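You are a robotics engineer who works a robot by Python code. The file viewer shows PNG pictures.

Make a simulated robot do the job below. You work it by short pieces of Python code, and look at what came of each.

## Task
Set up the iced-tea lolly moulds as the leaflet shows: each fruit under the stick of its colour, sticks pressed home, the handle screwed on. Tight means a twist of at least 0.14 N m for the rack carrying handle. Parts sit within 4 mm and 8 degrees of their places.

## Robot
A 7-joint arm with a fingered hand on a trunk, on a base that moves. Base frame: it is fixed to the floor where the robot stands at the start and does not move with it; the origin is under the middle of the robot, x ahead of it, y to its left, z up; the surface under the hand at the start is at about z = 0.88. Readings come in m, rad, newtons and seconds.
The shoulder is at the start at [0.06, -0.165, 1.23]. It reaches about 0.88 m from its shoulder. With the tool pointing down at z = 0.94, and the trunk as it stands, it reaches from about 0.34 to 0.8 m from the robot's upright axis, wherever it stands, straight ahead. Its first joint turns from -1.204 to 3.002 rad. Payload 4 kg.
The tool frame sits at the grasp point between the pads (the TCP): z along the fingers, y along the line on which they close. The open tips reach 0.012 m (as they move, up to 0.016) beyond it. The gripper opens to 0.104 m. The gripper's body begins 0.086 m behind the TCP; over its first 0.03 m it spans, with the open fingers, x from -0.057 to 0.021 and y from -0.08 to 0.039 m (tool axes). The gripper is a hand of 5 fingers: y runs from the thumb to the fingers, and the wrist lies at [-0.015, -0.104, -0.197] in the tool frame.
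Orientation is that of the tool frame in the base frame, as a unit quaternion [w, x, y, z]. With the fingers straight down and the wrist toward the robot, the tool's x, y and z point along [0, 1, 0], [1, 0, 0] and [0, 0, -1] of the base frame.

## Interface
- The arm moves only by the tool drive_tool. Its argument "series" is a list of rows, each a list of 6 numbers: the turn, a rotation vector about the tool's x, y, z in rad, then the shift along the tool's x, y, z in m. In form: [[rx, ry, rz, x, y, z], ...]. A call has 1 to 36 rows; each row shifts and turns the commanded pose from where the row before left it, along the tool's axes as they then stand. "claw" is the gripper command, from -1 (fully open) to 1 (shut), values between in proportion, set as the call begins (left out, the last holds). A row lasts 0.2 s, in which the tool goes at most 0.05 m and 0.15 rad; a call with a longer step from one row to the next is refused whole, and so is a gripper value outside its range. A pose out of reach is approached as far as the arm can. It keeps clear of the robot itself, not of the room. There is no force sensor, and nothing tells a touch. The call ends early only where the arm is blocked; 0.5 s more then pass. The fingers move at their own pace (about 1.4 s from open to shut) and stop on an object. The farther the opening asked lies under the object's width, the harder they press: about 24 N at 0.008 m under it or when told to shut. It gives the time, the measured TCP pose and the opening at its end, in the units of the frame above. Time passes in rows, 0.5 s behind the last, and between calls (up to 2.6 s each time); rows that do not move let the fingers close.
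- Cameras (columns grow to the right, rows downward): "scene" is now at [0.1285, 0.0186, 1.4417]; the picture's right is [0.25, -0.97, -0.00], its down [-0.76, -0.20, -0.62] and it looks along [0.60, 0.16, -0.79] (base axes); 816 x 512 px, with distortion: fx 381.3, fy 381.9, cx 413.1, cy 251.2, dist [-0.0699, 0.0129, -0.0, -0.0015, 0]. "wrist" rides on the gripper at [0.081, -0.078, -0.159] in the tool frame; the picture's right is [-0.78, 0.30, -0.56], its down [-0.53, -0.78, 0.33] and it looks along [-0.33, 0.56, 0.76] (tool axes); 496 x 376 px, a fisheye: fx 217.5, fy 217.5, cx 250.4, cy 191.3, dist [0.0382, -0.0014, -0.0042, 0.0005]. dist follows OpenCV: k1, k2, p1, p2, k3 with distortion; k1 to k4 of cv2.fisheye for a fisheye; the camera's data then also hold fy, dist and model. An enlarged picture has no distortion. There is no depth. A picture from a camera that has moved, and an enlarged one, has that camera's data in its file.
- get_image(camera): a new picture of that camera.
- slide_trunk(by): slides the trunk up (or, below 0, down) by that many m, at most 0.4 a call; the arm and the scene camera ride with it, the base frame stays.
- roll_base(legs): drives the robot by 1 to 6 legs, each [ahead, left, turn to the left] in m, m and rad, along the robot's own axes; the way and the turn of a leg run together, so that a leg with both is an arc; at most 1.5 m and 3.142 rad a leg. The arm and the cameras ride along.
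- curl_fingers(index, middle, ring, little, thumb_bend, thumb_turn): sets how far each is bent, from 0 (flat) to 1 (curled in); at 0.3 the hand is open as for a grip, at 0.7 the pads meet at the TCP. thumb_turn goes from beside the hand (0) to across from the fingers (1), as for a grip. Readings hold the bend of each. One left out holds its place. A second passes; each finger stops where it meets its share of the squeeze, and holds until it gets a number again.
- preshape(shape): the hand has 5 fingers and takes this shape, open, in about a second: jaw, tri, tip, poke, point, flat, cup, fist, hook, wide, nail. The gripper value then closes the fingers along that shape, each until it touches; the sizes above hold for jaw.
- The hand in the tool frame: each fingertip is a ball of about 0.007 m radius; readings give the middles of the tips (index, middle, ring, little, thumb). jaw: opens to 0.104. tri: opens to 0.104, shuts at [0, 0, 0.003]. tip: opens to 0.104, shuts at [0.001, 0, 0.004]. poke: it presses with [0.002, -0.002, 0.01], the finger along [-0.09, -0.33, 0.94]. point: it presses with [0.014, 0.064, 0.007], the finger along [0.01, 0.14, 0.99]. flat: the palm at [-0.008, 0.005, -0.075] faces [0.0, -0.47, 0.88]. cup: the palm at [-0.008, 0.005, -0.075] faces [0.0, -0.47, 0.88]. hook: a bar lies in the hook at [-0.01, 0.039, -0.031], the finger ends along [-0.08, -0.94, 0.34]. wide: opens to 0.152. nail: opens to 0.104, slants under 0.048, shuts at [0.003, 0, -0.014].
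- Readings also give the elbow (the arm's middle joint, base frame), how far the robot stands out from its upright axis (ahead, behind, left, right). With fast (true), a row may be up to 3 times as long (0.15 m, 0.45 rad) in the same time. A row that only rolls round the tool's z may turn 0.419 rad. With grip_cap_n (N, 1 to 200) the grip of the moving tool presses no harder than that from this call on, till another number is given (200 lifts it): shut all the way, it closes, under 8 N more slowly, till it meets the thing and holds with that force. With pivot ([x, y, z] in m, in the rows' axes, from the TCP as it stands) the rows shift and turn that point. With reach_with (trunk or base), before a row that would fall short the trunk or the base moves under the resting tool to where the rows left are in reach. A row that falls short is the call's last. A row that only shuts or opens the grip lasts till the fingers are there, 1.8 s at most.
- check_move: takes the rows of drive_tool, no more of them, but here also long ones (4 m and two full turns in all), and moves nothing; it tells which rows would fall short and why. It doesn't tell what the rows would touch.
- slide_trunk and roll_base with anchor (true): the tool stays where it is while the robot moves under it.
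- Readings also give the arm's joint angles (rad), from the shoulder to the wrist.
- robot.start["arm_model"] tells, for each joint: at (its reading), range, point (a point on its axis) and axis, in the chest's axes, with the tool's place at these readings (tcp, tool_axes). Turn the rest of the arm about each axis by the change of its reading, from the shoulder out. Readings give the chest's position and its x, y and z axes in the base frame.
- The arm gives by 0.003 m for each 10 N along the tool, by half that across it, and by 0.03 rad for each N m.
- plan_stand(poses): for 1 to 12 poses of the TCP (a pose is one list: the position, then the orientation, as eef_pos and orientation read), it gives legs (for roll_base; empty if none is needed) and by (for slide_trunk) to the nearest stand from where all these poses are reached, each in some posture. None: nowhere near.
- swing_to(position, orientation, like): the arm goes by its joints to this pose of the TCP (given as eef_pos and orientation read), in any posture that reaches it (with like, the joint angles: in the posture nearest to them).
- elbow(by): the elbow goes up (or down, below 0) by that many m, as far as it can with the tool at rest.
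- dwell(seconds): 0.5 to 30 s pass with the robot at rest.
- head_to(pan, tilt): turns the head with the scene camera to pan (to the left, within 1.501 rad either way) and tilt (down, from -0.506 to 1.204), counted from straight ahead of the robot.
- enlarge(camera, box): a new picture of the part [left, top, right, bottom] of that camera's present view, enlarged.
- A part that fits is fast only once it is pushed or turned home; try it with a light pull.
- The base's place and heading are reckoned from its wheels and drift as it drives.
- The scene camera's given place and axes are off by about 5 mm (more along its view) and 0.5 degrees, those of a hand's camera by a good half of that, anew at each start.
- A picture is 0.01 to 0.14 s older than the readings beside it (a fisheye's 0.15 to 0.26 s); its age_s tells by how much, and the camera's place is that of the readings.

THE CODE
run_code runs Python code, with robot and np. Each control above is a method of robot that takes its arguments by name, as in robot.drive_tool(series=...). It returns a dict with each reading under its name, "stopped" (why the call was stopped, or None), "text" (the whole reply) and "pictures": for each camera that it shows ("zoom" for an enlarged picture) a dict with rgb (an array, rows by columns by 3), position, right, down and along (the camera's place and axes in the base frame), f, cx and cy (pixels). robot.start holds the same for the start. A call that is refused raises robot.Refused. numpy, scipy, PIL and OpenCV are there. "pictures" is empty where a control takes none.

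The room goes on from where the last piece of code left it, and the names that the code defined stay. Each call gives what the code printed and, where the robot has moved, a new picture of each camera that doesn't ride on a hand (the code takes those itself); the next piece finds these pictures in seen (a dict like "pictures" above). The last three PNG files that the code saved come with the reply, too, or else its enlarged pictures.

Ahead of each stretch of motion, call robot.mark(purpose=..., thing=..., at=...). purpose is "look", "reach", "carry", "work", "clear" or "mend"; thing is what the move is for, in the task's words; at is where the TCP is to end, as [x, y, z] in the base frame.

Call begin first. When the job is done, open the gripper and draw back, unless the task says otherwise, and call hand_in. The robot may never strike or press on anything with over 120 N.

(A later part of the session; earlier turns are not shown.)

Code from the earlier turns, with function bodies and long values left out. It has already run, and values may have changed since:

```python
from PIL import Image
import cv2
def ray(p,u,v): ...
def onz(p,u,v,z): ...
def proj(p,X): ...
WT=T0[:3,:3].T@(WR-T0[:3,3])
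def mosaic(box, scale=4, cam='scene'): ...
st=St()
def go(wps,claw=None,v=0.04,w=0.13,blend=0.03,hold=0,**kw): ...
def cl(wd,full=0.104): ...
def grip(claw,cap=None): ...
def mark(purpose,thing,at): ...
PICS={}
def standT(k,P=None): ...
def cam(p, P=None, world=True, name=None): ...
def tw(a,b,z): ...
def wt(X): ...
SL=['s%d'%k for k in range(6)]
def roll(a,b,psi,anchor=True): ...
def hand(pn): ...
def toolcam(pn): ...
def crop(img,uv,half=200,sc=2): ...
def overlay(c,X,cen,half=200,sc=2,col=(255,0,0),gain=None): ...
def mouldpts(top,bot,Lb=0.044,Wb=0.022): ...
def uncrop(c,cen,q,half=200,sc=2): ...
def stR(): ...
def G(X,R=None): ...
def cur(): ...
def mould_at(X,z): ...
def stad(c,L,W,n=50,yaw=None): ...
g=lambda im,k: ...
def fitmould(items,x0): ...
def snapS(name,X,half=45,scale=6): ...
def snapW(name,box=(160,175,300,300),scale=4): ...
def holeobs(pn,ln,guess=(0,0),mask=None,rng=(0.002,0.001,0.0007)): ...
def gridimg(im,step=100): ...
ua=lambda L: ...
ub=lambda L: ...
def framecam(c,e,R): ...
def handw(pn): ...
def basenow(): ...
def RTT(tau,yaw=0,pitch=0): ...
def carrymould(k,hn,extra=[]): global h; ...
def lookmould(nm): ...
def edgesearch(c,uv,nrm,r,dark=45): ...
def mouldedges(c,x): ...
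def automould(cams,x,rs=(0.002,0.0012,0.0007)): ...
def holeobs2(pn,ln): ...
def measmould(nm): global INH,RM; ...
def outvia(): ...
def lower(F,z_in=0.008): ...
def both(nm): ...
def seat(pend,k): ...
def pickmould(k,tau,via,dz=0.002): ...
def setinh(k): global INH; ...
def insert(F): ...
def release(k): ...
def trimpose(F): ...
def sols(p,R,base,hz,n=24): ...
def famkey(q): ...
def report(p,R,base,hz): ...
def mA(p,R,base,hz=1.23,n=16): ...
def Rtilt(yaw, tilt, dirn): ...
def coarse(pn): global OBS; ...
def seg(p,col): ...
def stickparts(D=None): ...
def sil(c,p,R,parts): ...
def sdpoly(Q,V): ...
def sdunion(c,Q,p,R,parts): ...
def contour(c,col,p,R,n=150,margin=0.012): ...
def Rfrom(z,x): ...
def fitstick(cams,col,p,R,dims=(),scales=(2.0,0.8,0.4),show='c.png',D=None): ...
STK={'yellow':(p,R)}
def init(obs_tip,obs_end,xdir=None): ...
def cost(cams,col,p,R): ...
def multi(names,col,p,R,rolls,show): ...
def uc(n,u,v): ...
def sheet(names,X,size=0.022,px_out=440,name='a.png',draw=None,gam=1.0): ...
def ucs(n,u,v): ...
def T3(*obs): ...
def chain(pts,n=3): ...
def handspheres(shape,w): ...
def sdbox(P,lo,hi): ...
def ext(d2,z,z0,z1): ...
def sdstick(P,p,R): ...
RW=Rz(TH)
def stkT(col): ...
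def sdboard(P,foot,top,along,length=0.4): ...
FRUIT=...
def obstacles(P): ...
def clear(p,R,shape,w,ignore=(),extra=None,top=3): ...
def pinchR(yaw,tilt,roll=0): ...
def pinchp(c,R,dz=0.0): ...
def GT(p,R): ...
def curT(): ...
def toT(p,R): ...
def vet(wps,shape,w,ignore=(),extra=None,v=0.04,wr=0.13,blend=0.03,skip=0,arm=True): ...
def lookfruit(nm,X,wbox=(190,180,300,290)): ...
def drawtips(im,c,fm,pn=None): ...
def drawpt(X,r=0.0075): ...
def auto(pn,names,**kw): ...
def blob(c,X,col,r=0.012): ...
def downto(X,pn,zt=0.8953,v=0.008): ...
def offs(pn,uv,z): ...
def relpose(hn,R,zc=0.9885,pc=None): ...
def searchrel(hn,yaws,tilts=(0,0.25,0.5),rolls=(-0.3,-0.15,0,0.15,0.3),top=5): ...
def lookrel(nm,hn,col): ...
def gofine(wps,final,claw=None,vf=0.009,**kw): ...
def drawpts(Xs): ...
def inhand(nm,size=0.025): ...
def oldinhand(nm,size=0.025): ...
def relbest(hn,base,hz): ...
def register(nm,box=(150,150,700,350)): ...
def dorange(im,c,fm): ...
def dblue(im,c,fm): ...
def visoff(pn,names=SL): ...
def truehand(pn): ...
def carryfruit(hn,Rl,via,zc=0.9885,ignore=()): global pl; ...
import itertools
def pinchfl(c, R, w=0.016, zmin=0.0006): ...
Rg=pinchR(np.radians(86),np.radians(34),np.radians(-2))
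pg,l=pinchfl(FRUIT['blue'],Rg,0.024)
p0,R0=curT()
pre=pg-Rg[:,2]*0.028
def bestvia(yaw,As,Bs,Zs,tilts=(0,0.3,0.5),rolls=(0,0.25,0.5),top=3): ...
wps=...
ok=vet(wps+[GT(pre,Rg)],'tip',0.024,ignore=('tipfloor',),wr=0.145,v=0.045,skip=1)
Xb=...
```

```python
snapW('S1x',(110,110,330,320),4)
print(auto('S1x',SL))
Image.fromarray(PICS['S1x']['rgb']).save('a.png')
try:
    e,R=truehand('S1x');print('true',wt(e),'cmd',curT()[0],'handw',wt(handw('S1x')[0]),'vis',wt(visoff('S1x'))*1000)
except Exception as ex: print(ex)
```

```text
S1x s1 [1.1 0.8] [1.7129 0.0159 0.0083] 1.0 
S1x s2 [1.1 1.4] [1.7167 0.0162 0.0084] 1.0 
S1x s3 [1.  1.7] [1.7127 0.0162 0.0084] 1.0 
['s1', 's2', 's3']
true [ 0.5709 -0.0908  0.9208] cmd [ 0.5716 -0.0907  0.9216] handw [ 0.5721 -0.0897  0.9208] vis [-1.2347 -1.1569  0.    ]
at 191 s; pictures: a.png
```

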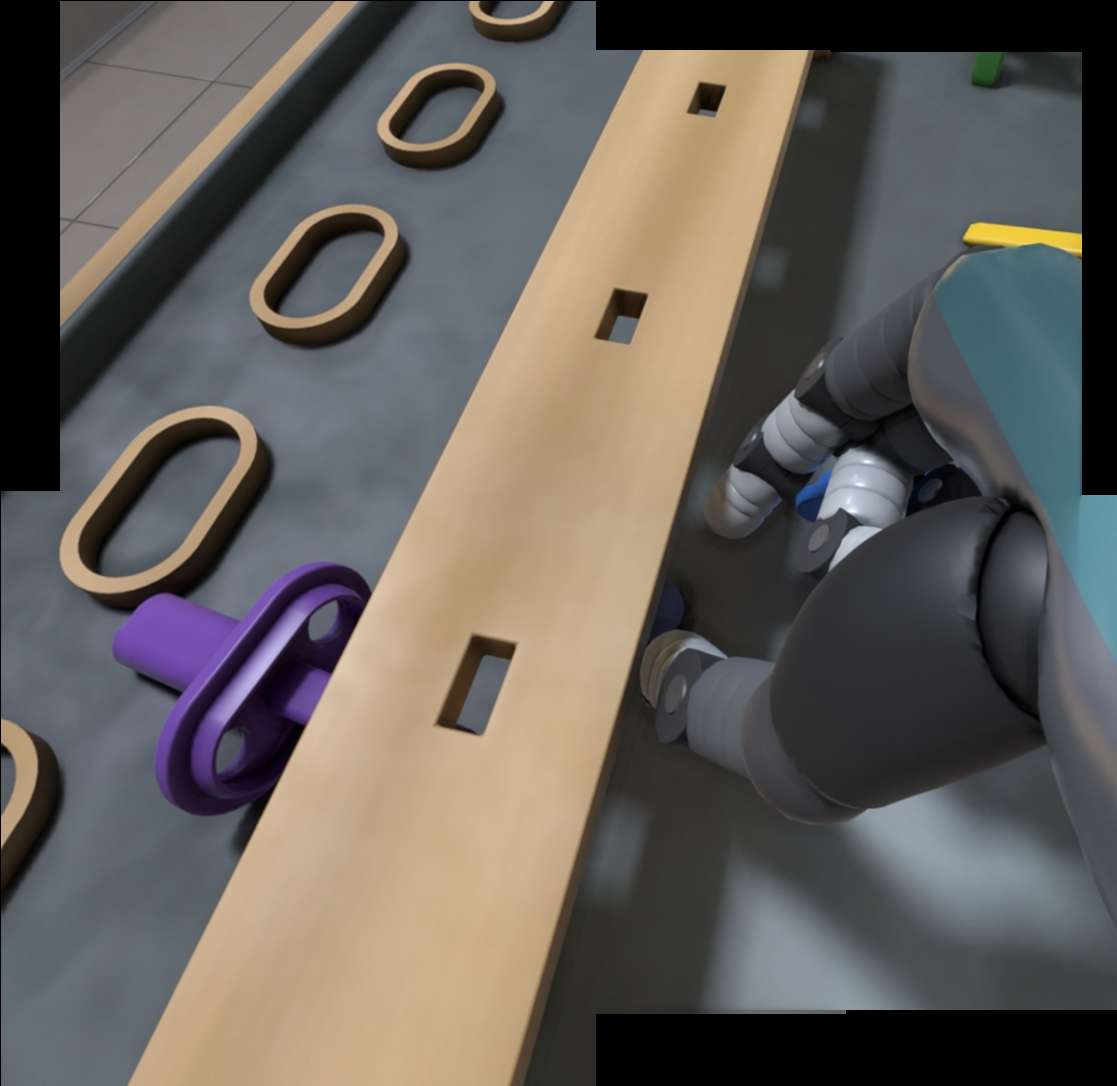

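```python
pg2=pg+[0.0008,0,0.0004]
go([GT(pg2,Rg)],v=0.008,blend=0.002)
snapW('S2w',(110,110,330,320),4);print(auto('S2w',SL))
e,R=truehand('S2w');print('true',wt(e),'cmd',curT()[0],'want',pg)
Image.fromarray(sheet(('S2w',),Xb,0.04,900,gam=0.6)).save('a.png')
```

```text
t 192.3 pos [ 0.5587 -0.0239  0.9019] err mm [-2.2 -0.8  3.1] rot [0.008 0.003 0.   ] w 0.0272 q [1.269, 1.318, -1.876, 1.372, -0.511, 1.114, 1.963]  
S2w s1 [ 1.3 -0.9] [1.7183 0.0113 0.0083] 0.89 rejected
S2w s2 [1.2 0.9] [1.7162 0.0162 0.0084] 1.0 
S2w s3 [1.3 1.1] [1.7141 0.0163 0.0084] 1.0 
['s2', 's3']
true [ 0.5547 -0.0881  0.9017] cmd [ 0.5569 -0.0886  0.8988] want [ 0.5561 -0.0886  0.8984]
at 192 s; pictures: scene, a.png
```

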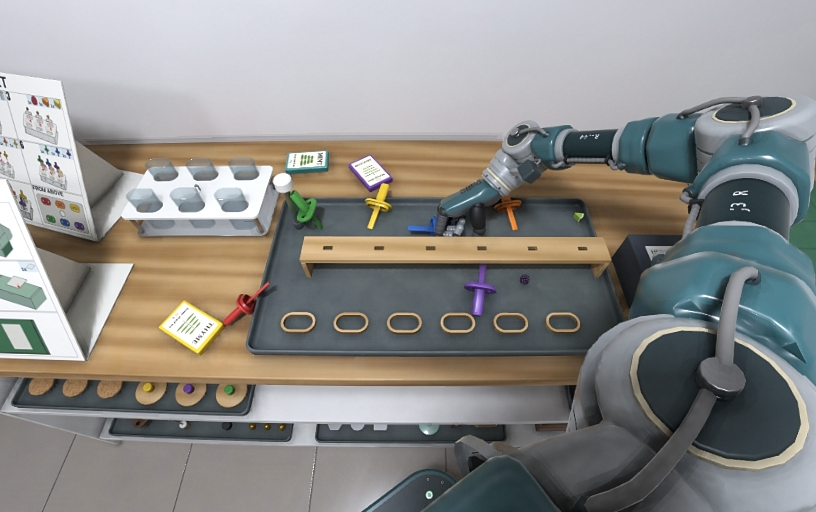

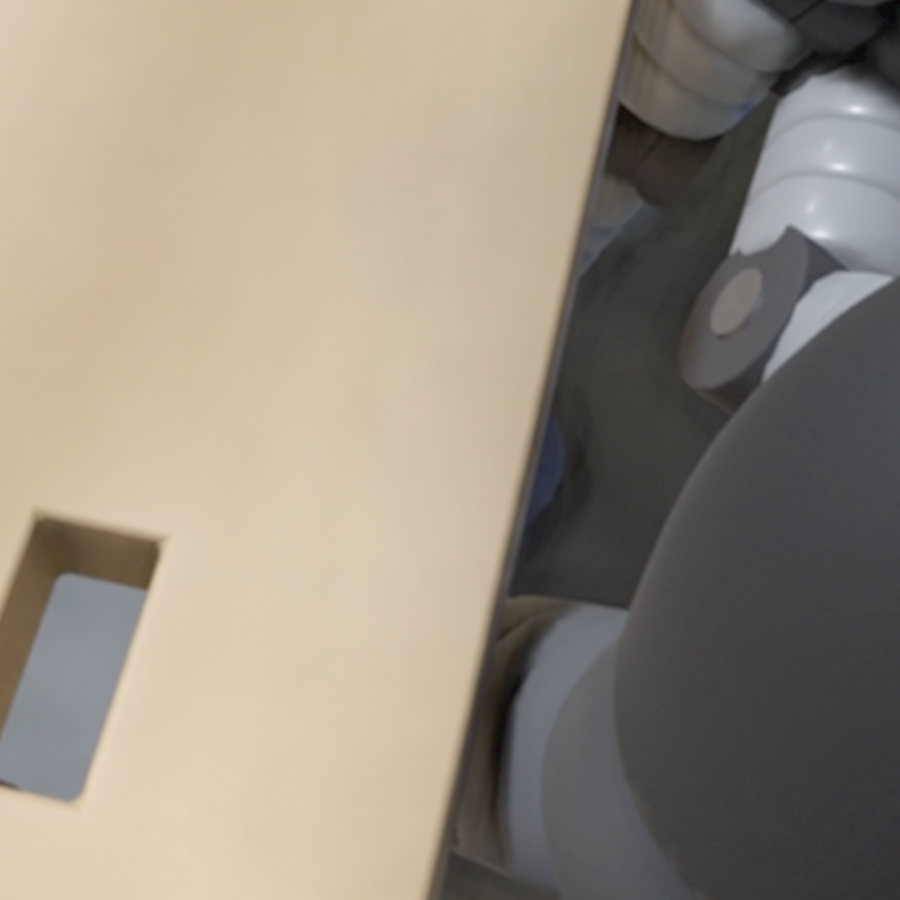

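```python
Xs=tw(0.61,-0.07,0.92)
snapS('S2',Xs,half=42)
def dst(im,c,fm):
    for i,u in zip(*sil(c,*STK['blue'],stickparts())): cv2.polylines(im,[np.round(fm(u[i])*8).astype(np.int32)],True,(255,255,255),1,cv2.LINE_AA,3)
    e,R=truehand('S2w');S,N=handspheres('tip',0.025)
    for s,n in zip(S,N):
        if n in('little','ring'):
            X=e+R@s[:3];q=fm(proj(c,X)[0]);r_=np.linalg.norm(fm(proj(c,X+c['right']*s[3])[0])-q);cv2.circle(im,(int(q[0]),int(q[1])),int(r_),(255,255,0) if n=='little' else (0,255,0),1)
Image.fromarray(np.hstack([sheet(('S2',),Xs,0.07,900,gam=0.7),sheet(('S2',),Xs,0.07,900,gam=0.7,draw=dst)])).save('a.png')
print(st.r['fingertips'],st.r['bend'])
e,R=truehand('S2w');print(clear(wt(e),RW.T@R,'tip',0.025,ignore=('blue fruit',),top=4))
```

```text
[[0.0004, 0.0189, 0.0044], [-0.0084, -0.0048, -0.0464], [-0.0254, -0.007, -0.055], [-0.0373, -0.0076, -0.0614], [-0.0004, -0.0203, 0.0036]] [0.61, 0.93, 0.95, 0.96, 0.6, 1.0]
[(0.3, 'stand', 'thumb'), (3.8, 'floor', 'thumb'), (4.5, 'blue stick', 'ring'), (22.0, 'purple stick', 'thumb')]
at 192 s; pictures: a.png
```

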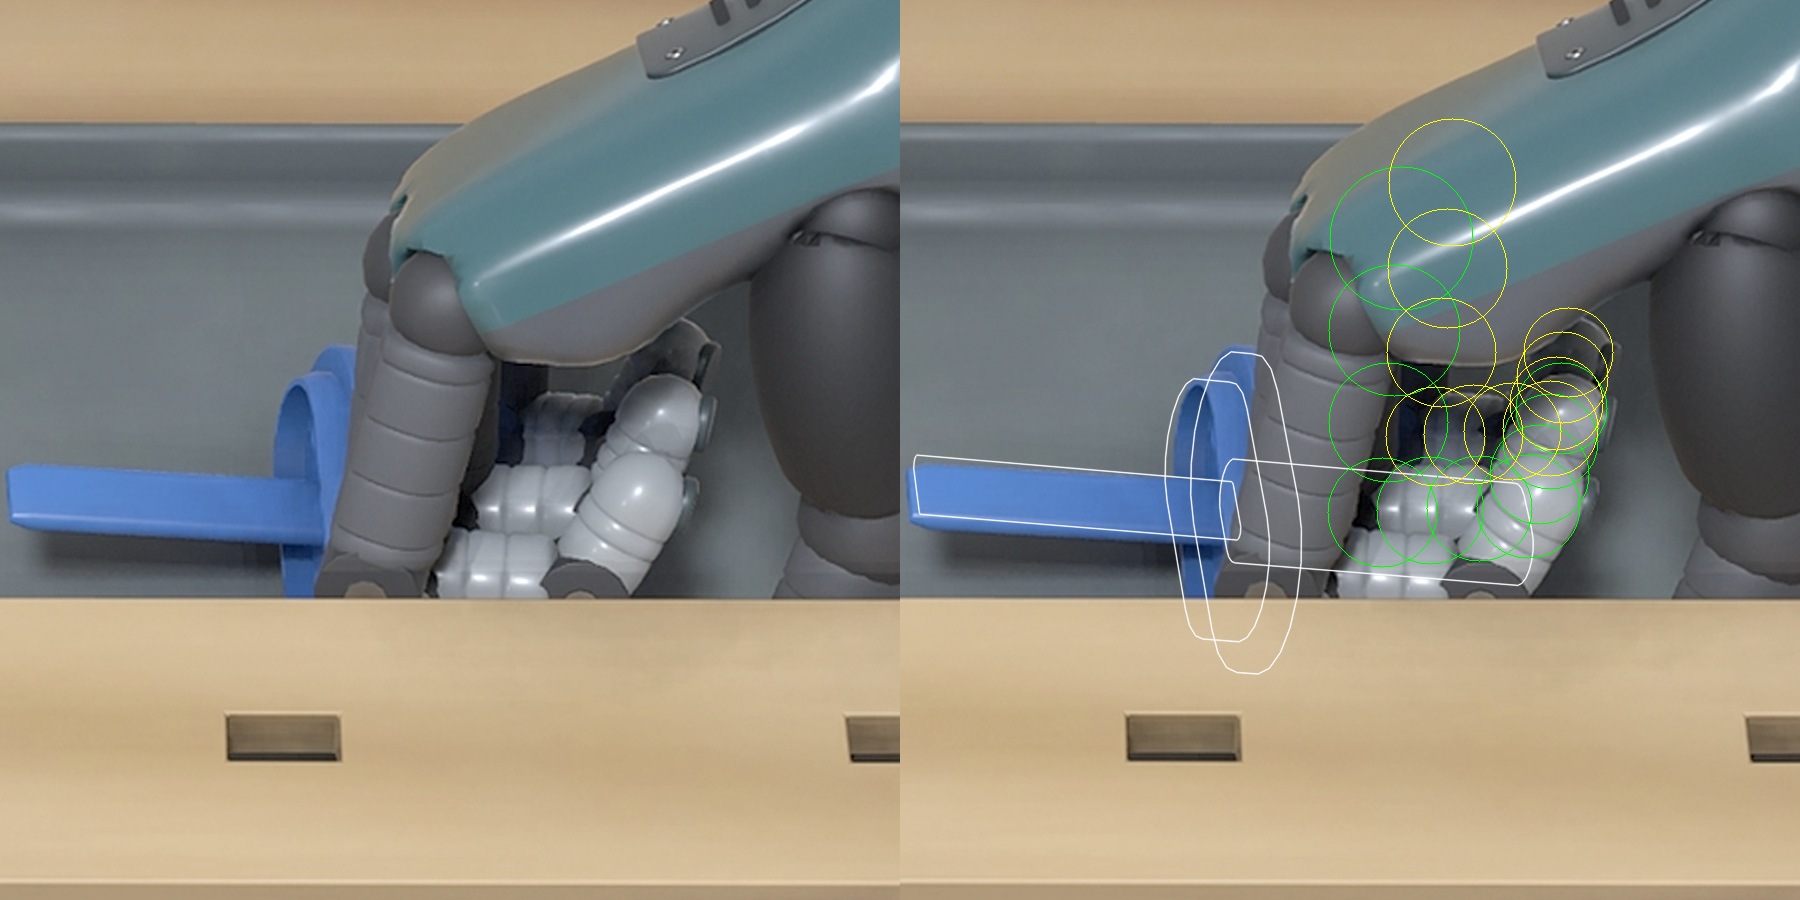

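```python
pg3=pg2+[0.0012,-0.0003,-0.002]
go([GT(pg3,Rg)],v=0.0015,blend=0.001)
snapW('S3w',(110,110,330,320),4);print(auto('S3w',SL))
e,R=truehand('S3w');print('true',wt(e),'cmd',curT()[0],'want',pg)
print(clear(wt(e),RW.T@R,'tip',0.025,ignore=('blue fruit',),top=4))
snapS('S3',Xs,half=42)
Image.fromarray(np.hstack([sheet(('S3w',),Xb,0.04,800,gam=0.6),sheet(('S3',),Xs,0.07,800,gam=0.7)])).save('a.png')
```

```text
t 193.4 pos [ 0.5595 -0.0236  0.9021] err mm [-2.7 -0.3  5.3] rot [ 0.017 -0.003  0.002] w 0.0275 q [1.262, 1.318, -1.873, 1.365, -0.503, 1.115, 1.946]  
code15:50: RuntimeWarning: divide by zero encountered in divide
  j=D.argmax(1);s=D.max(1);E=Q[np.arange(len(j)),j];wt=np.clip(s/np.percentile(s,70),0,1)
S3w s2 [ 1.5 -0.6] [1.7161 0.0162 0.0083] 1.0 
S3w s3 [ 1.6 -0.3] [1.7136 0.0163 0.0084] 1.0 
['s2', 's3']
true [ 0.5547 -0.0885  0.901 ] cmd [ 0.5581 -0.0889  0.8968] want [ 0.5561 -0.0886  0.8984]
[(0.2, 'stand', 'thumb'), (2.9, 'floor', 'thumb'), (4.6, 'blue stick', 'little'), (21.7, 'purple stick', 'thumb')]
at 193 s; pictures: scene, a.png
```

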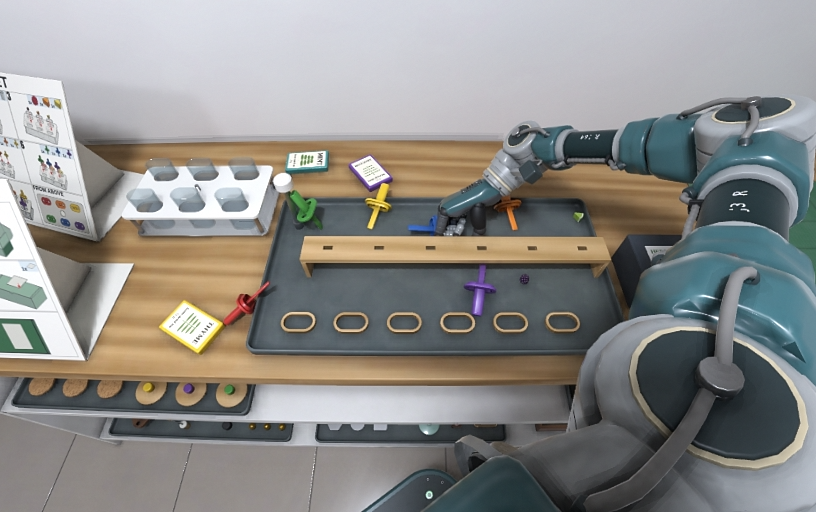

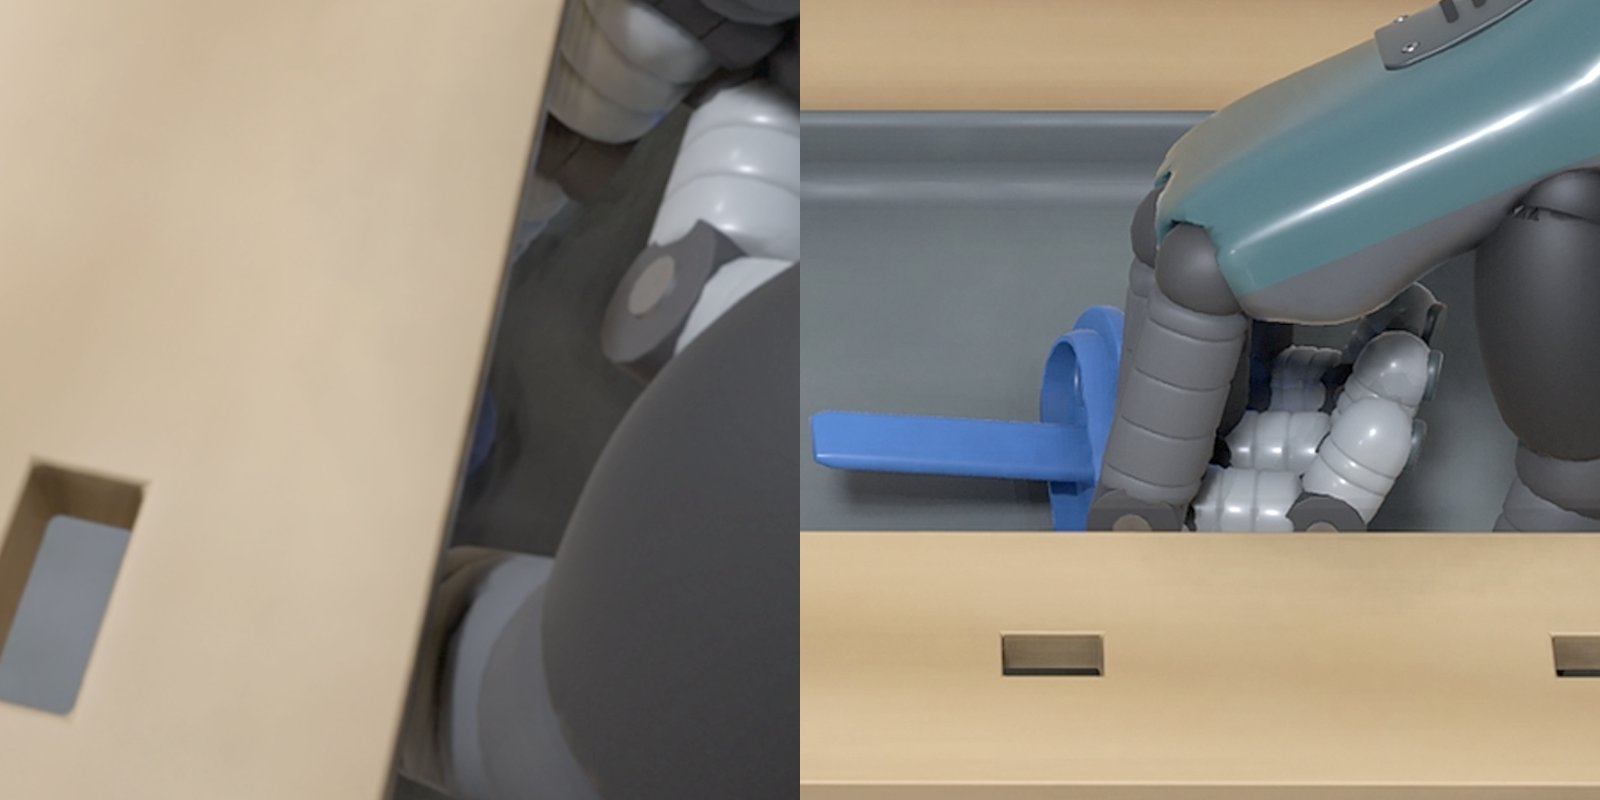

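```python
go([GT(pg2+[-0.0003,0,0.0012],Rg)],v=0.004,blend=0.001)
snapW('S4w',(110,110,330,320),4);print(auto('S4w',SL))
e,R=truehand('S4w');print('true',wt(e),'cmd',curT()[0],'want',pg)
print(st.r['fingertips'],st.r['bend'])
p=mosaic([220,170,330,280],6,'wrist');im=(255*(p['rgb']/255.)**0.55).astype('uint8');Image.fromarray(cv2.resize(im,None,fx=1.5,fy=1.5,interpolation=cv2.INTER_CUBIC)).save('a.png')
```

```text
t 194.0 pos [ 0.5578 -0.0238  0.9015] err mm [-2.8 -0.7  1.5] rot [ 0.011 -0.001 -0.001] w 0.0278 q [1.267, 1.321, -1.874, 1.375, -0.51, 1.112, 1.96]  
S4w s1 [0.1 1. ] [1.7204 0.0113 0.0084] 0.9 rejected
S4w s2 [-0.1  2.5] [1.7145 0.0163 0.0084] 1.0 
S4w s3 [0.  1.8] [1.7127 0.0165 0.0085] 1.0 
['s2', 's3']
true [ 0.5548 -0.0895  0.9029] cmd [ 0.5566 -0.0886  0.9   ] want [ 0.5561 -0.0886  0.8984]
[[0.0004, 0.0189, 0.0044], [-0.0092, -0.0038, -0.0474], [-0.0254, -0.007, -0.055], [-0.0373, -0.0076, -0.0614], [-0.0004, -0.0203, 0.0036]] [0.6, 0.93, 0.95, 0.96, 0.59, 1.0]
at 194 s; pictures: scene, a.png
```

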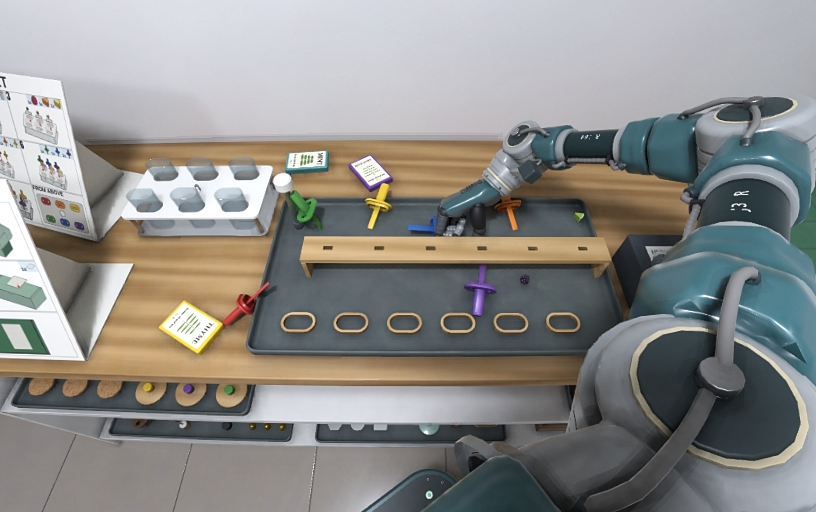

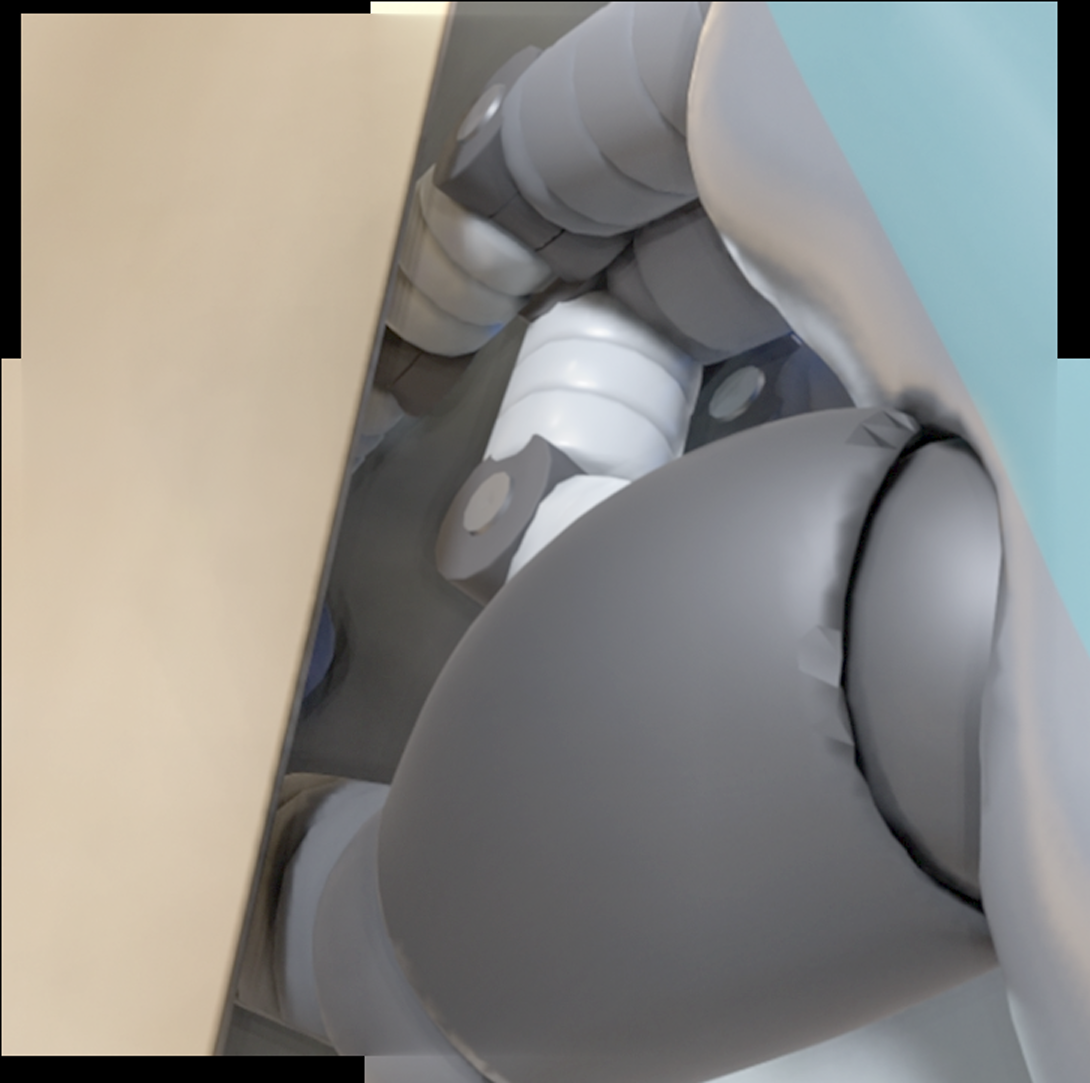

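```python
go([GT(pg2+[-0.0003,-0.0048,0.0025],Rg),GT(pg+[0.0003,-0.0048,0.0002],Rg)],v=0.002,blend=0.001)
snapW('S5w',(110,110,330,320),4);print(auto('S5w',SL))
e,R=truehand('S5w');print('true',wt(e),'cmd',curT()[0],'want',pg)
snapS('S5',Xs,half=42)
Image.fromarray(np.hstack([sheet(('S5w',),Xb,0.04,800,gam=0.6),sheet(('S5',),Xs,0.07,800,gam=0.7)])).save('a.png')
```

```text
t 195.3 pos [ 0.5586 -0.0252  0.9002] err mm [-2.4  2.7  1.6] rot [0.008 0.003 0.   ] w 0.027 q [1.264, 1.323, -1.874, 1.368, -0.51, 1.119, 1.955]  
S5w s1 [-18.9 108.9] [1.7442 0.2424 0.0083] 0.94 rejected
S5w s2 [ 1.  -1.8] [1.7182 0.016  0.0083] 1.0 
S5w s3 [ 1.2 -0.9] [1.7166 0.0162 0.0083] 1.0 
['s2', 's3']
true [ 0.5543 -0.0908  0.9005] cmd [ 0.5564 -0.0934  0.8986] want [ 0.5561 -0.0886  0.8984]
at 195 s; pictures: scene, a.png
```

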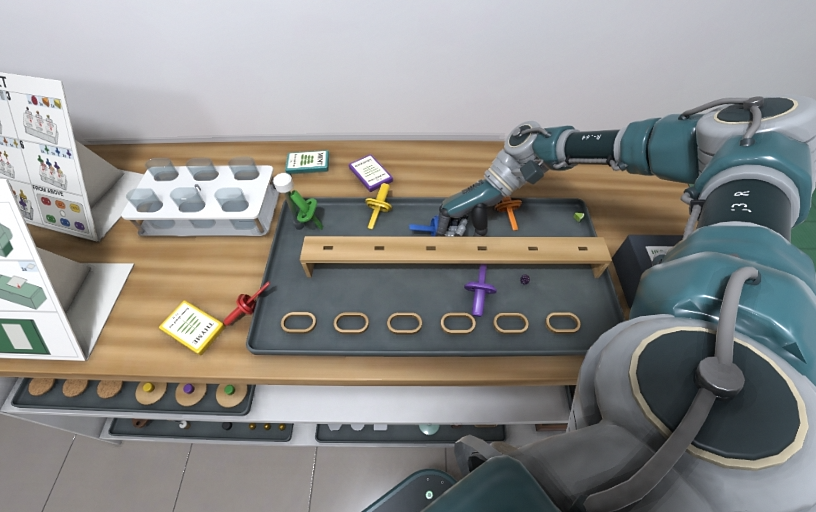

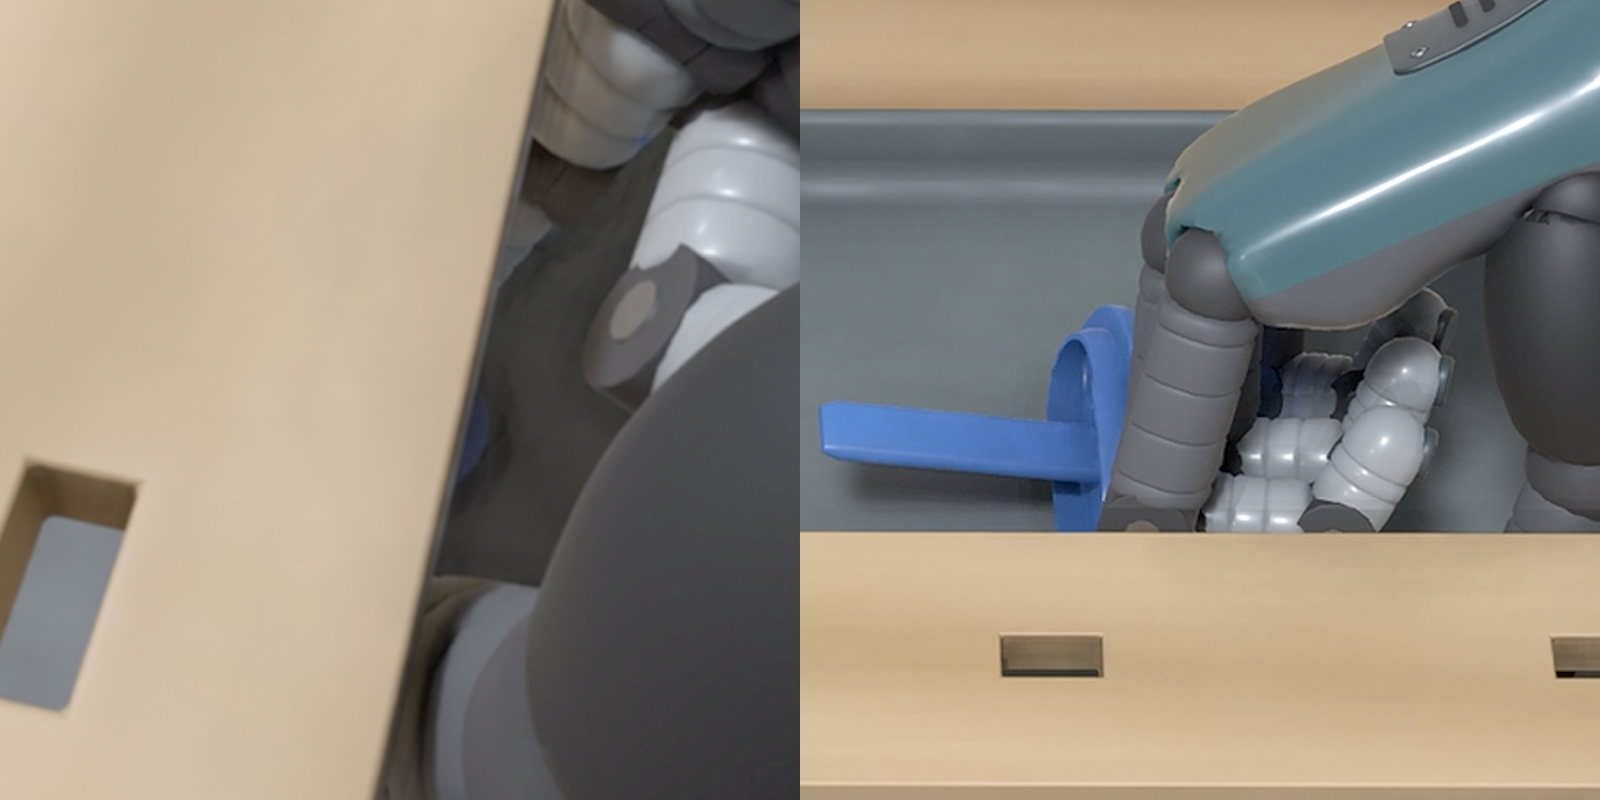

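```python
grip(1,cap=4)
snapW('S6w',(170,170,330,320),4)
Image.fromarray(sheet(('S6w',),Xb,0.04,800,gam=0.6)).save('a.png')
```

```text
t 196.6 pos [ 0.559  -0.0257  0.8997] err mm [-2.   2.2  1.1] rot [0.008 0.003 0.002] w 0.0138 q [1.262, 1.323, -1.874, 1.367, -0.51, 1.119, 1.955]  
bend [0.67, 0.94, 0.96, 0.97, 0.65, 1.0] tips [[0.0011, 0.0111, 0.0027], [-0.009, -0.0041, -0.0492], [-0.0249, -0.0063, -0.0578], [-0.0368, -0.0074, -0.0637], [0.0, -0.0127, 0.0021]]
at 197 s; pictures: scene, a.png
```

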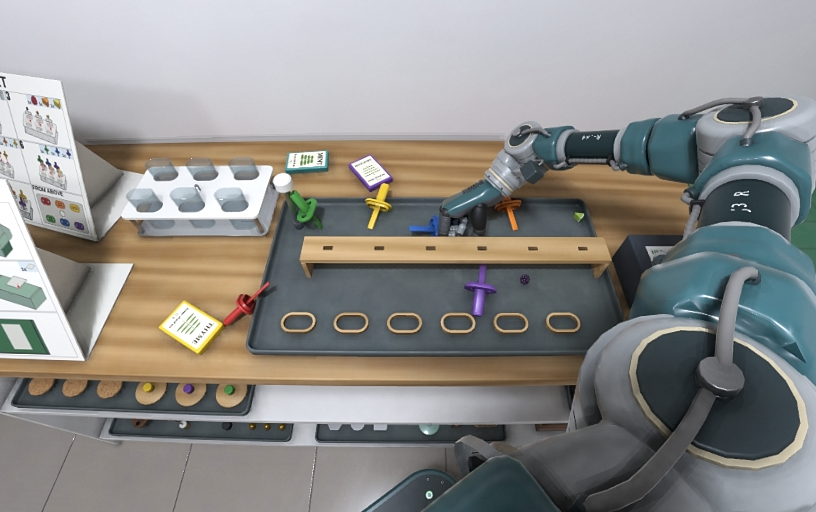

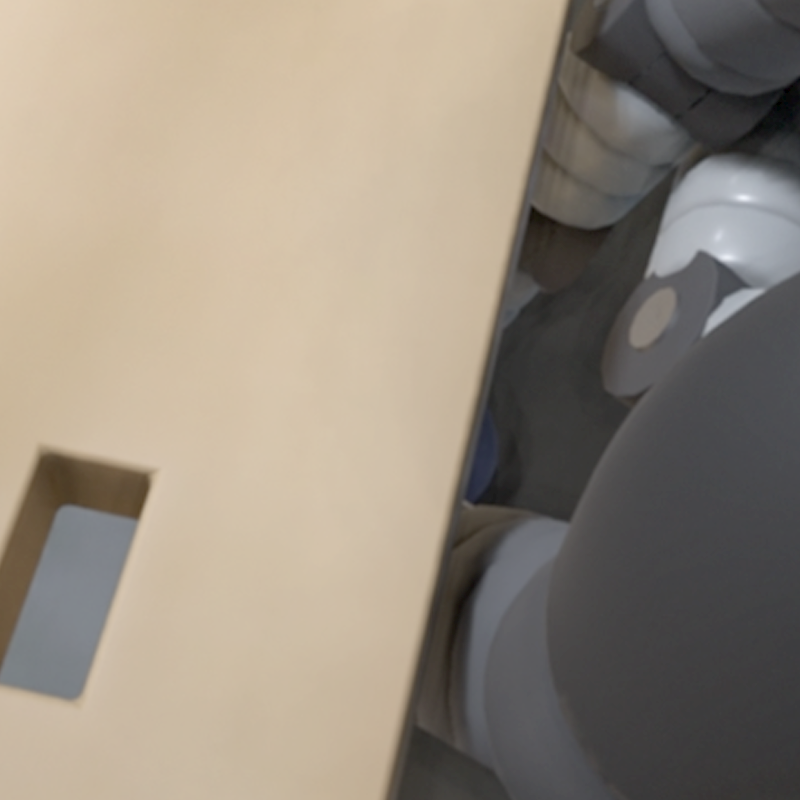

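```python
mark('carry','blueberry',GT(relpose('FM',pinchR(0.2,0.5,0.1)),Rg)[0])
p0,R0=curT();FRUIT.pop('blue')
go([GT(p0+[0,0.001,0.004]-Rg[:,2]*0.004,Rg),GT(p0+[0,0.001,0.002]-Rg[:,2]*0.05,Rg)],v=0.012,blend=0.003)
Image.fromarray(inhand('S7w')).save('a.png');print(st.r['fingertips'])
```

```text
t 198.4 pos [ 0.5867 -0.0273  0.9406] err mm [-2.2 -0.  -1.4] rot [ 0.003  0.007 -0.002] w 0.0 q [1.34, 1.33, -1.836, 1.318, -0.553, 1.23, 2.037]  
[[0.0018, 0.0044, 0.0046], [-0.009, -0.0043, -0.0495], [-0.0244, -0.0067, -0.0573], [-0.0366, -0.0081, -0.0636], [0.0001, -0.006, 0.0031]]
at 198 s; pictures: scene, a.png
```

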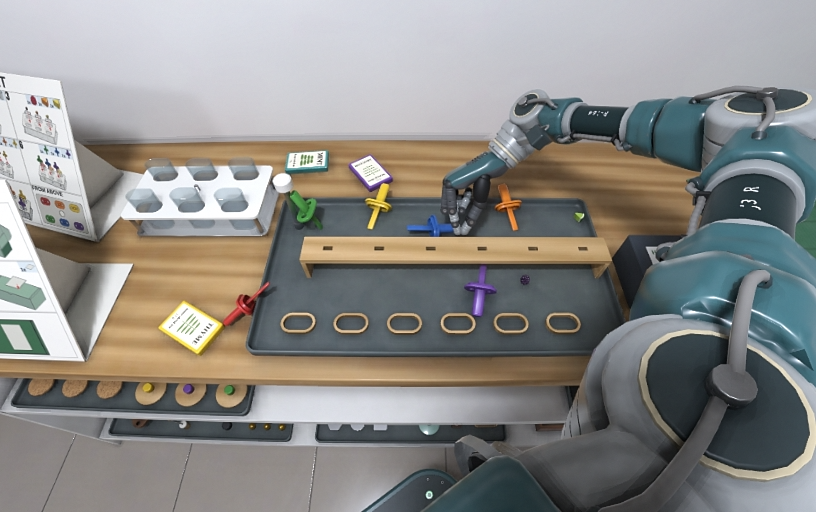

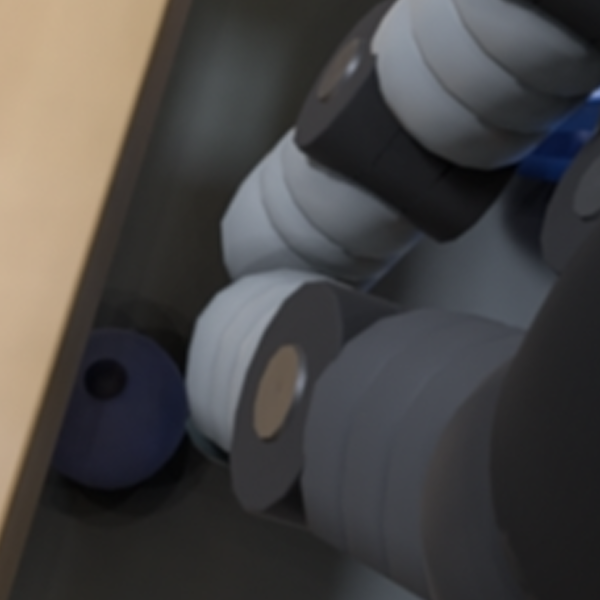

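```python
snapW('S8w',(110,110,330,320),4);print(auto('S8w',SL));vo=visoff('S8w');print(wt(vo))
snapS('S8',Xs,half=42)
snapW('S8z',(200,200,280,280),6)
im=sheet(('S8z',),Xb,0.03,900,gam=0.6);Image.fromarray(np.hstack([im,sheet(('S8',),Xs,0.07,900,gam=0.7)])).save('a.png')
```

```text
S8w s1 [0.3 1.8] [1.7174 0.016  0.0083] 1.0 
S8w s2 [0.7 1.6] [1.719  0.0163 0.0084] 1.0 
S8w s3 [1.1 1.5] [1.7164 0.0164 0.0085] 1.0 
['s1', 's2', 's3']
[-0.0009 -0.0015  0.    ]
at 198 s; pictures: a.png
```

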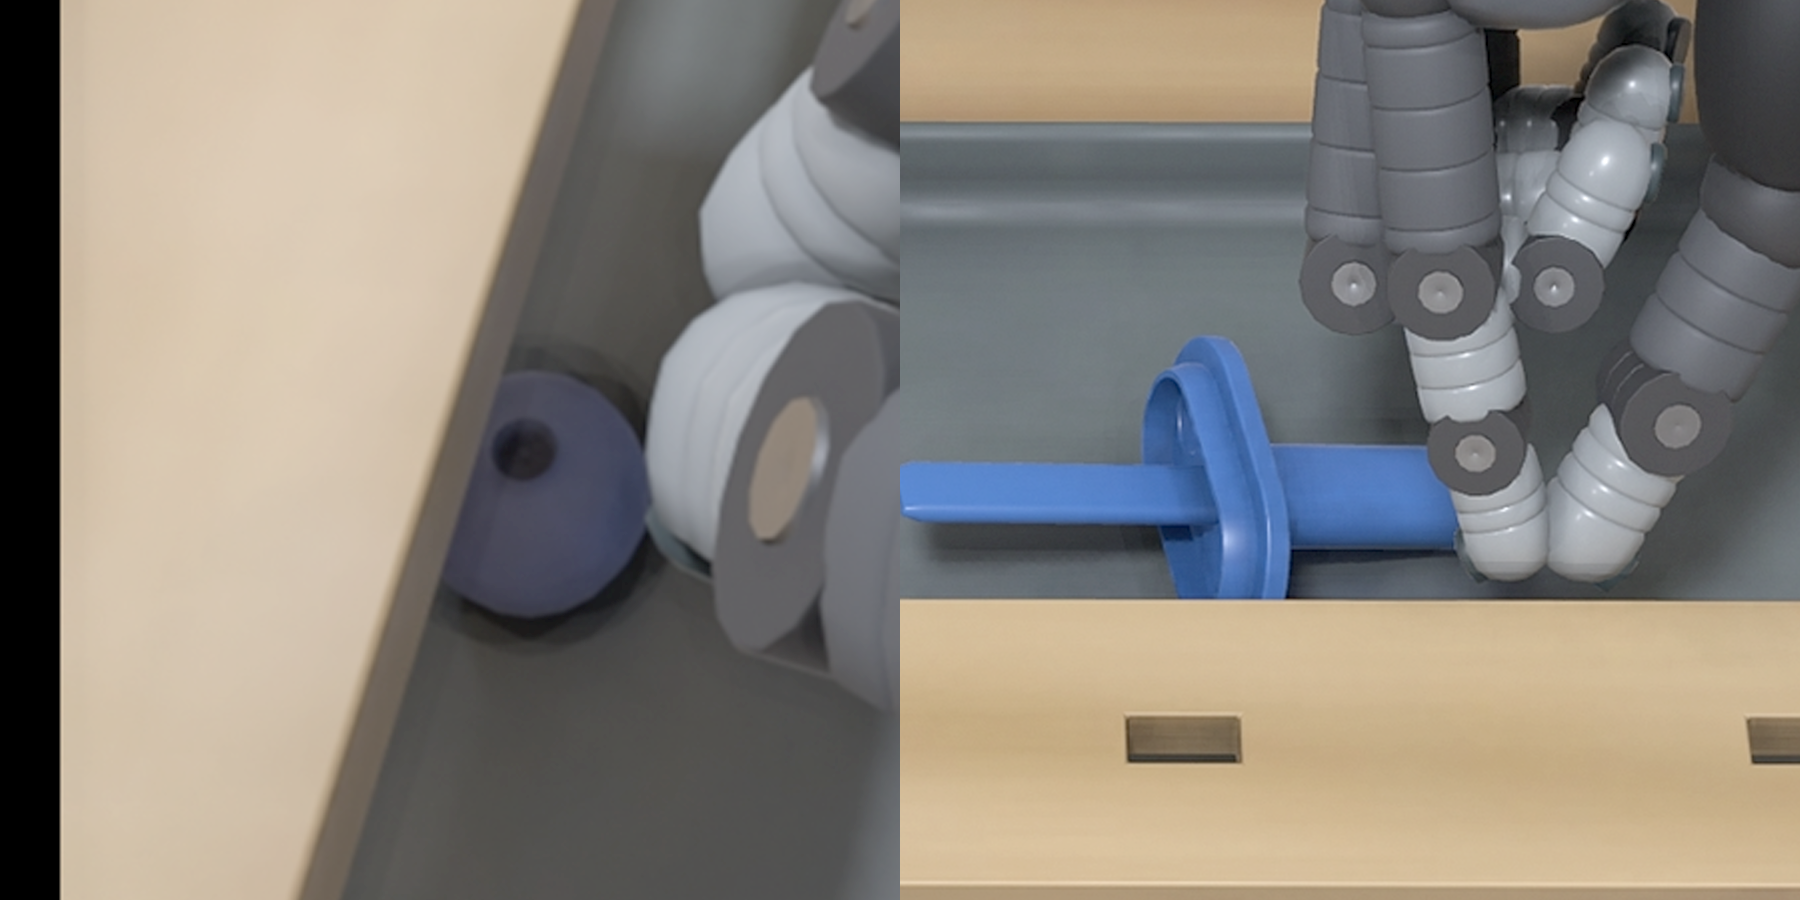

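```python
c_,u,v=ucs('S8z',527,494)
for z in (0.892,0.8935,0.895): print(wt(onz(c_,u,v,z)+vo))
X=onz(c_,u,v,0.8932)+vo;FRUIT['blue']=wt(X);Xb=X
p,R,_=fitstick([cam('S8')],'blue',*STK['blue'],show='c.png');print(wt(p),wt(R[:,2]),wt(R[:,0]))
# knuckle positions from the scene picture
e,Rh=truehand('S8w')
def ontoolx(n,u,v,x):
    c,u,v=ucs(n,u,v);d=ray(c,u,v);d=d[1] if isinstance(d,tuple) else d;o=Rh.T@(c['position']-e);d=Rh.T@d;return (o+d*(x-o[0])/d[0]).round(4)
for nm,u,v,x in (('index PIP',540,292,0.014),('middle PIP',452,285,-0.001),('middle DIP',654,287,-0.002),('index DIP',576,452,0.010),('thumb IP',778,426,0.009),('index tip',605,535,0.0018),('thumb tip',695,535,0),('middle tip',700,162,-0.009),('ring tip',730,88,-0.0244)): print(nm,ontoolx('S8',u,v,x))
```

```text
[ 0.558  -0.0911  0.892 ]
[ 0.5583 -0.0917  0.8935]
[ 0.5585 -0.0923  0.895 ]
blue median res mm 0.16 {}
[ 0.6131 -0.0497  0.905 ] [-0.1739  0.9573  0.2311] [0.9841 0.1773 0.0063]
index PIP [ 0.014   0.0205 -0.0342]
middle PIP [-0.001   0.0324 -0.0304]
middle DIP [-0.002   0.0032 -0.0326]
index DIP [ 0.01    0.0124 -0.0101]
thumb IP [ 0.009  -0.0161 -0.0165]
index tip [0.0018 0.0061 0.0044]
thumb tip [ 0.     -0.0072  0.0037]
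middle tip [-0.009  -0.0018 -0.05  ]
ring tip [-0.0244 -0.0063 -0.0582]
at 198 s; pictures: c.png
```

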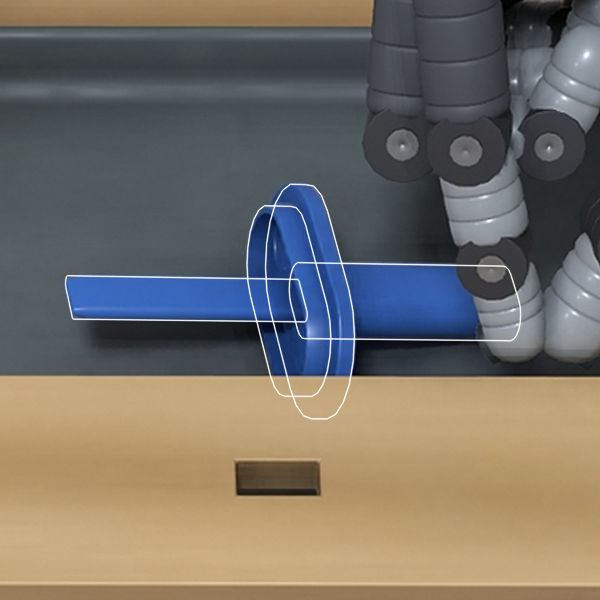

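```python
def handspheres(shape,w):
    yt=w/2+0.006;yb=-(w/2+0.007);S={}
    def finger(xt,xm): return chain([(xt,yt,0.004,.007),(xt+(xm-xt)*.15,yt+0.008,-0.010,.008),(xt+(xm-xt)*.5,0.028+0.6*(yt-0.017),-0.034,.0085),(xm,0.024,-0.078,.0115)])
    S['index']=finger(0.0085 if shape=='tri' else 0.001,0.012)
    S['middle']=finger(-0.0085,-0.009) if shape=='tri' else chain([(-0.009,-0.003,-0.048,.007),(-0.009,0.003,-0.033,.008),(-0.009,0.032,-0.031,.0085),(-0.009,0.028,-0.078,.011)])
    S['thumb']=chain([(0,yb,0.003,.0075),(0,-0.030+0.85*(yb+0.0226),-0.0166,.0095),(0.001,-0.038+0.45*(yb+0.0226),-0.051,.0115),(0.004,-0.03+0.2*(yb+0.0226),-0.075,.018),(0.004,-0.025,-0.1,.018)])
    S['ring']=chain([(-0.025,-0.007,-0.056,.007),(-0.026,-0.001,-0.039,.008),(-0.028,0.028,-0.035,.0085),(-0.029,0.024,-0.08,.011)])
    S['little']=chain([(-0.036,-0.008,-0.063,.007),(-0.039,-0.003,-0.049,.0075),(-0.045,0.019,-0.045,.008),(-0.048,0.016,-0.085,.01)])
    S['palm']=[np.array(x) for x in [(-0.04,0.01,-0.095,.018),(-0.015,0.015,-0.095,.02),(0.005,0.012,-0.095,.018),(-0.03,-0.025,-0.115,.028),(0,-0.025,-0.115,.026),(-0.015,-0.06,-0.14,.04),(*WT,.06)]]
    S['camera']=chain([(0.084,-0.085,-0.172,.023),(0.02,-0.07,-0.15,.01)],4)
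    names=[k for k in S for _ in S[k]];return np.array([x for k in S for x in S[k]]),np.array(names)
for n in ('S2w','S3w'):
    e,Rh=truehand(n);print(n,clear(wt(e),RW.T@Rh,'tip',0.027,ignore=('blue fruit',),top=3))
STK['blue']=(p-[0,0,0.0012],R)
c=FRUIT['blue'];res=[]
for y in np.arange(76,104,3):
  for t in np.arange(22,36,1.5):
    for ro in (-4,-2,0):
        R_=pinchR(np.radians(y),np.radians(t),np.radians(ro));p_,l=pinchfl(c,R_,0.024,0.0002)
        o=clear(p_,R_,'tip',0.024,ignore=('blue fruit','tipfloor'),top=2)
        res.append((o[0][0],float(y),float(t),ro,round(float(l)*1000,1),o))
res.sort(key=lambda r:-r[0])
for r in res[:10]: print(r)
```

```text
S2w [(-5.0, 'blue stick', 'ring'), (0.3, 'stand', 'thumb'), (4.3, 'floor', 'thumb')]
S3w [(-4.5, 'blue stick', 'ring'), (0.2, 'stand', 'index'), (3.4, 'floor', 'thumb')]
(1.5, 85.0, 29.5, -4, 2.1, [(1.5, 'blue stick', 'middle'), (2.5, 'stand', 'thumb')])
(1.4, 85.0, 28.0, -4, 2.1, [(1.4, 'stand', 'thumb'), (2.4, 'blue stick', 'middle')])
(1.1, 85.0, 28.0, -2, 1.6, [(1.1, 'blue stick', 'middle'), (2.0, 'stand', 'thumb')])
(1.0, 85.0, 26.5, -2, 1.6, [(1.0, 'blue stick', 'ring'), (1.0, 'stand', 'thumb')])
(0.8, 76.0, 35.5, -4, 2.1, [(0.8, 'blue stick', 'ring'), (0.9, 'stand', 'thumb')])
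(0.8, 82.0, 31.0, -4, 2.1, [(0.8, 'blue stick', 'middle'), (1.6, 'stand', 'thumb')])
(0.8, 88.0, 31.0, -4, 2.1, [(0.8, 'blue stick', 'ring'), (3.9, 'stand', 'index')])
(0.7, 79.0, 32.5, -4, 2.1, [(0.7, 'stand', 'thumb'), (0.9, 'blue stick', 'middle')])
(0.6, 85.0, 31.0, -4, 2.1, [(0.6, 'blue stick', 'middle'), (3.5, 'stand', 'thumb')])
(0.5, 82.0, 29.5, -4, 2.1, [(0.5, 'stand', 'thumb'), (1.5, 'blue stick', 'middle')])
at 198 s; pictures: none, as the robot has not moved
```

```python
Rg=pinchR(np.radians(86),np.radians(28),np.radians(-1));pg,l=pinchfl(c,Rg,0.024,0.0002);print(pg,l)
wps=[GT(pg-Rg[:,2]*0.03+[0.003,0,0],Rg)];fin=[GT(pg-Rg[:,2]*0.012+[0.0015,0,0],Rg),GT(pg+[0.0008,0,0.0002],Rg)]
ok=vet(wps+fin,'tip',0.024,ignore=('tipfloor','blue fruit'),v=0.01,blend=0.003)
if ok:
    mark('mend','blueberry',GT(pg,Rg)[0])
    gofine(wps,fin,claw=cl(0.022),v=0.01,w=0.04,blend=0.003,vf=0.006)
    snapW('S9w',(110,110,330,320),4);print(auto('S9w',SL))
    e,Rh=truehand('S9w');print('true',wt(e),'cmd',curT()[0],'want',pg)
    snapS('S9',Xs,half=42)
    Image.fromarray(np.hstack([sheet(('S9w',),Xb,0.04,800,gam=0.6),sheet(('S9',),Xs,0.07,800,gam=0.7)])).save('a.png')
```

```text
[ 0.5603 -0.0913  0.8973] 0.0012784060882488069
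7 rows; least clearances [((0.0, 'blue stick', 'ring'), 5), ((0.1, 'blue stick', 'ring'), 6), ((3.3, 'blue stick', 'ring'), 4)]
every row is in reach

t 200.9 pos [ 0.5631 -0.0247  0.8983] err mm [-2.4  0.5  0.8] rot [ 0.006  0.004 -0.004] w 0.022 q [1.351, 1.356, -1.944, 1.447, -0.578, 1.021, 1.963]  
S9w s2 [-0.3  2.9] [1.7161 0.0164 0.0084] 1.0 
S9w s3 [-0.1  2.1] [1.7134 0.0165 0.0085] 1.0 
['s2', 's3']
true [ 0.5601 -0.0919  0.9001] cmd [ 0.5611 -0.0913  0.8975] want [ 0.5603 -0.0913  0.8973]
at 201 s; pictures: scene, a.png
```

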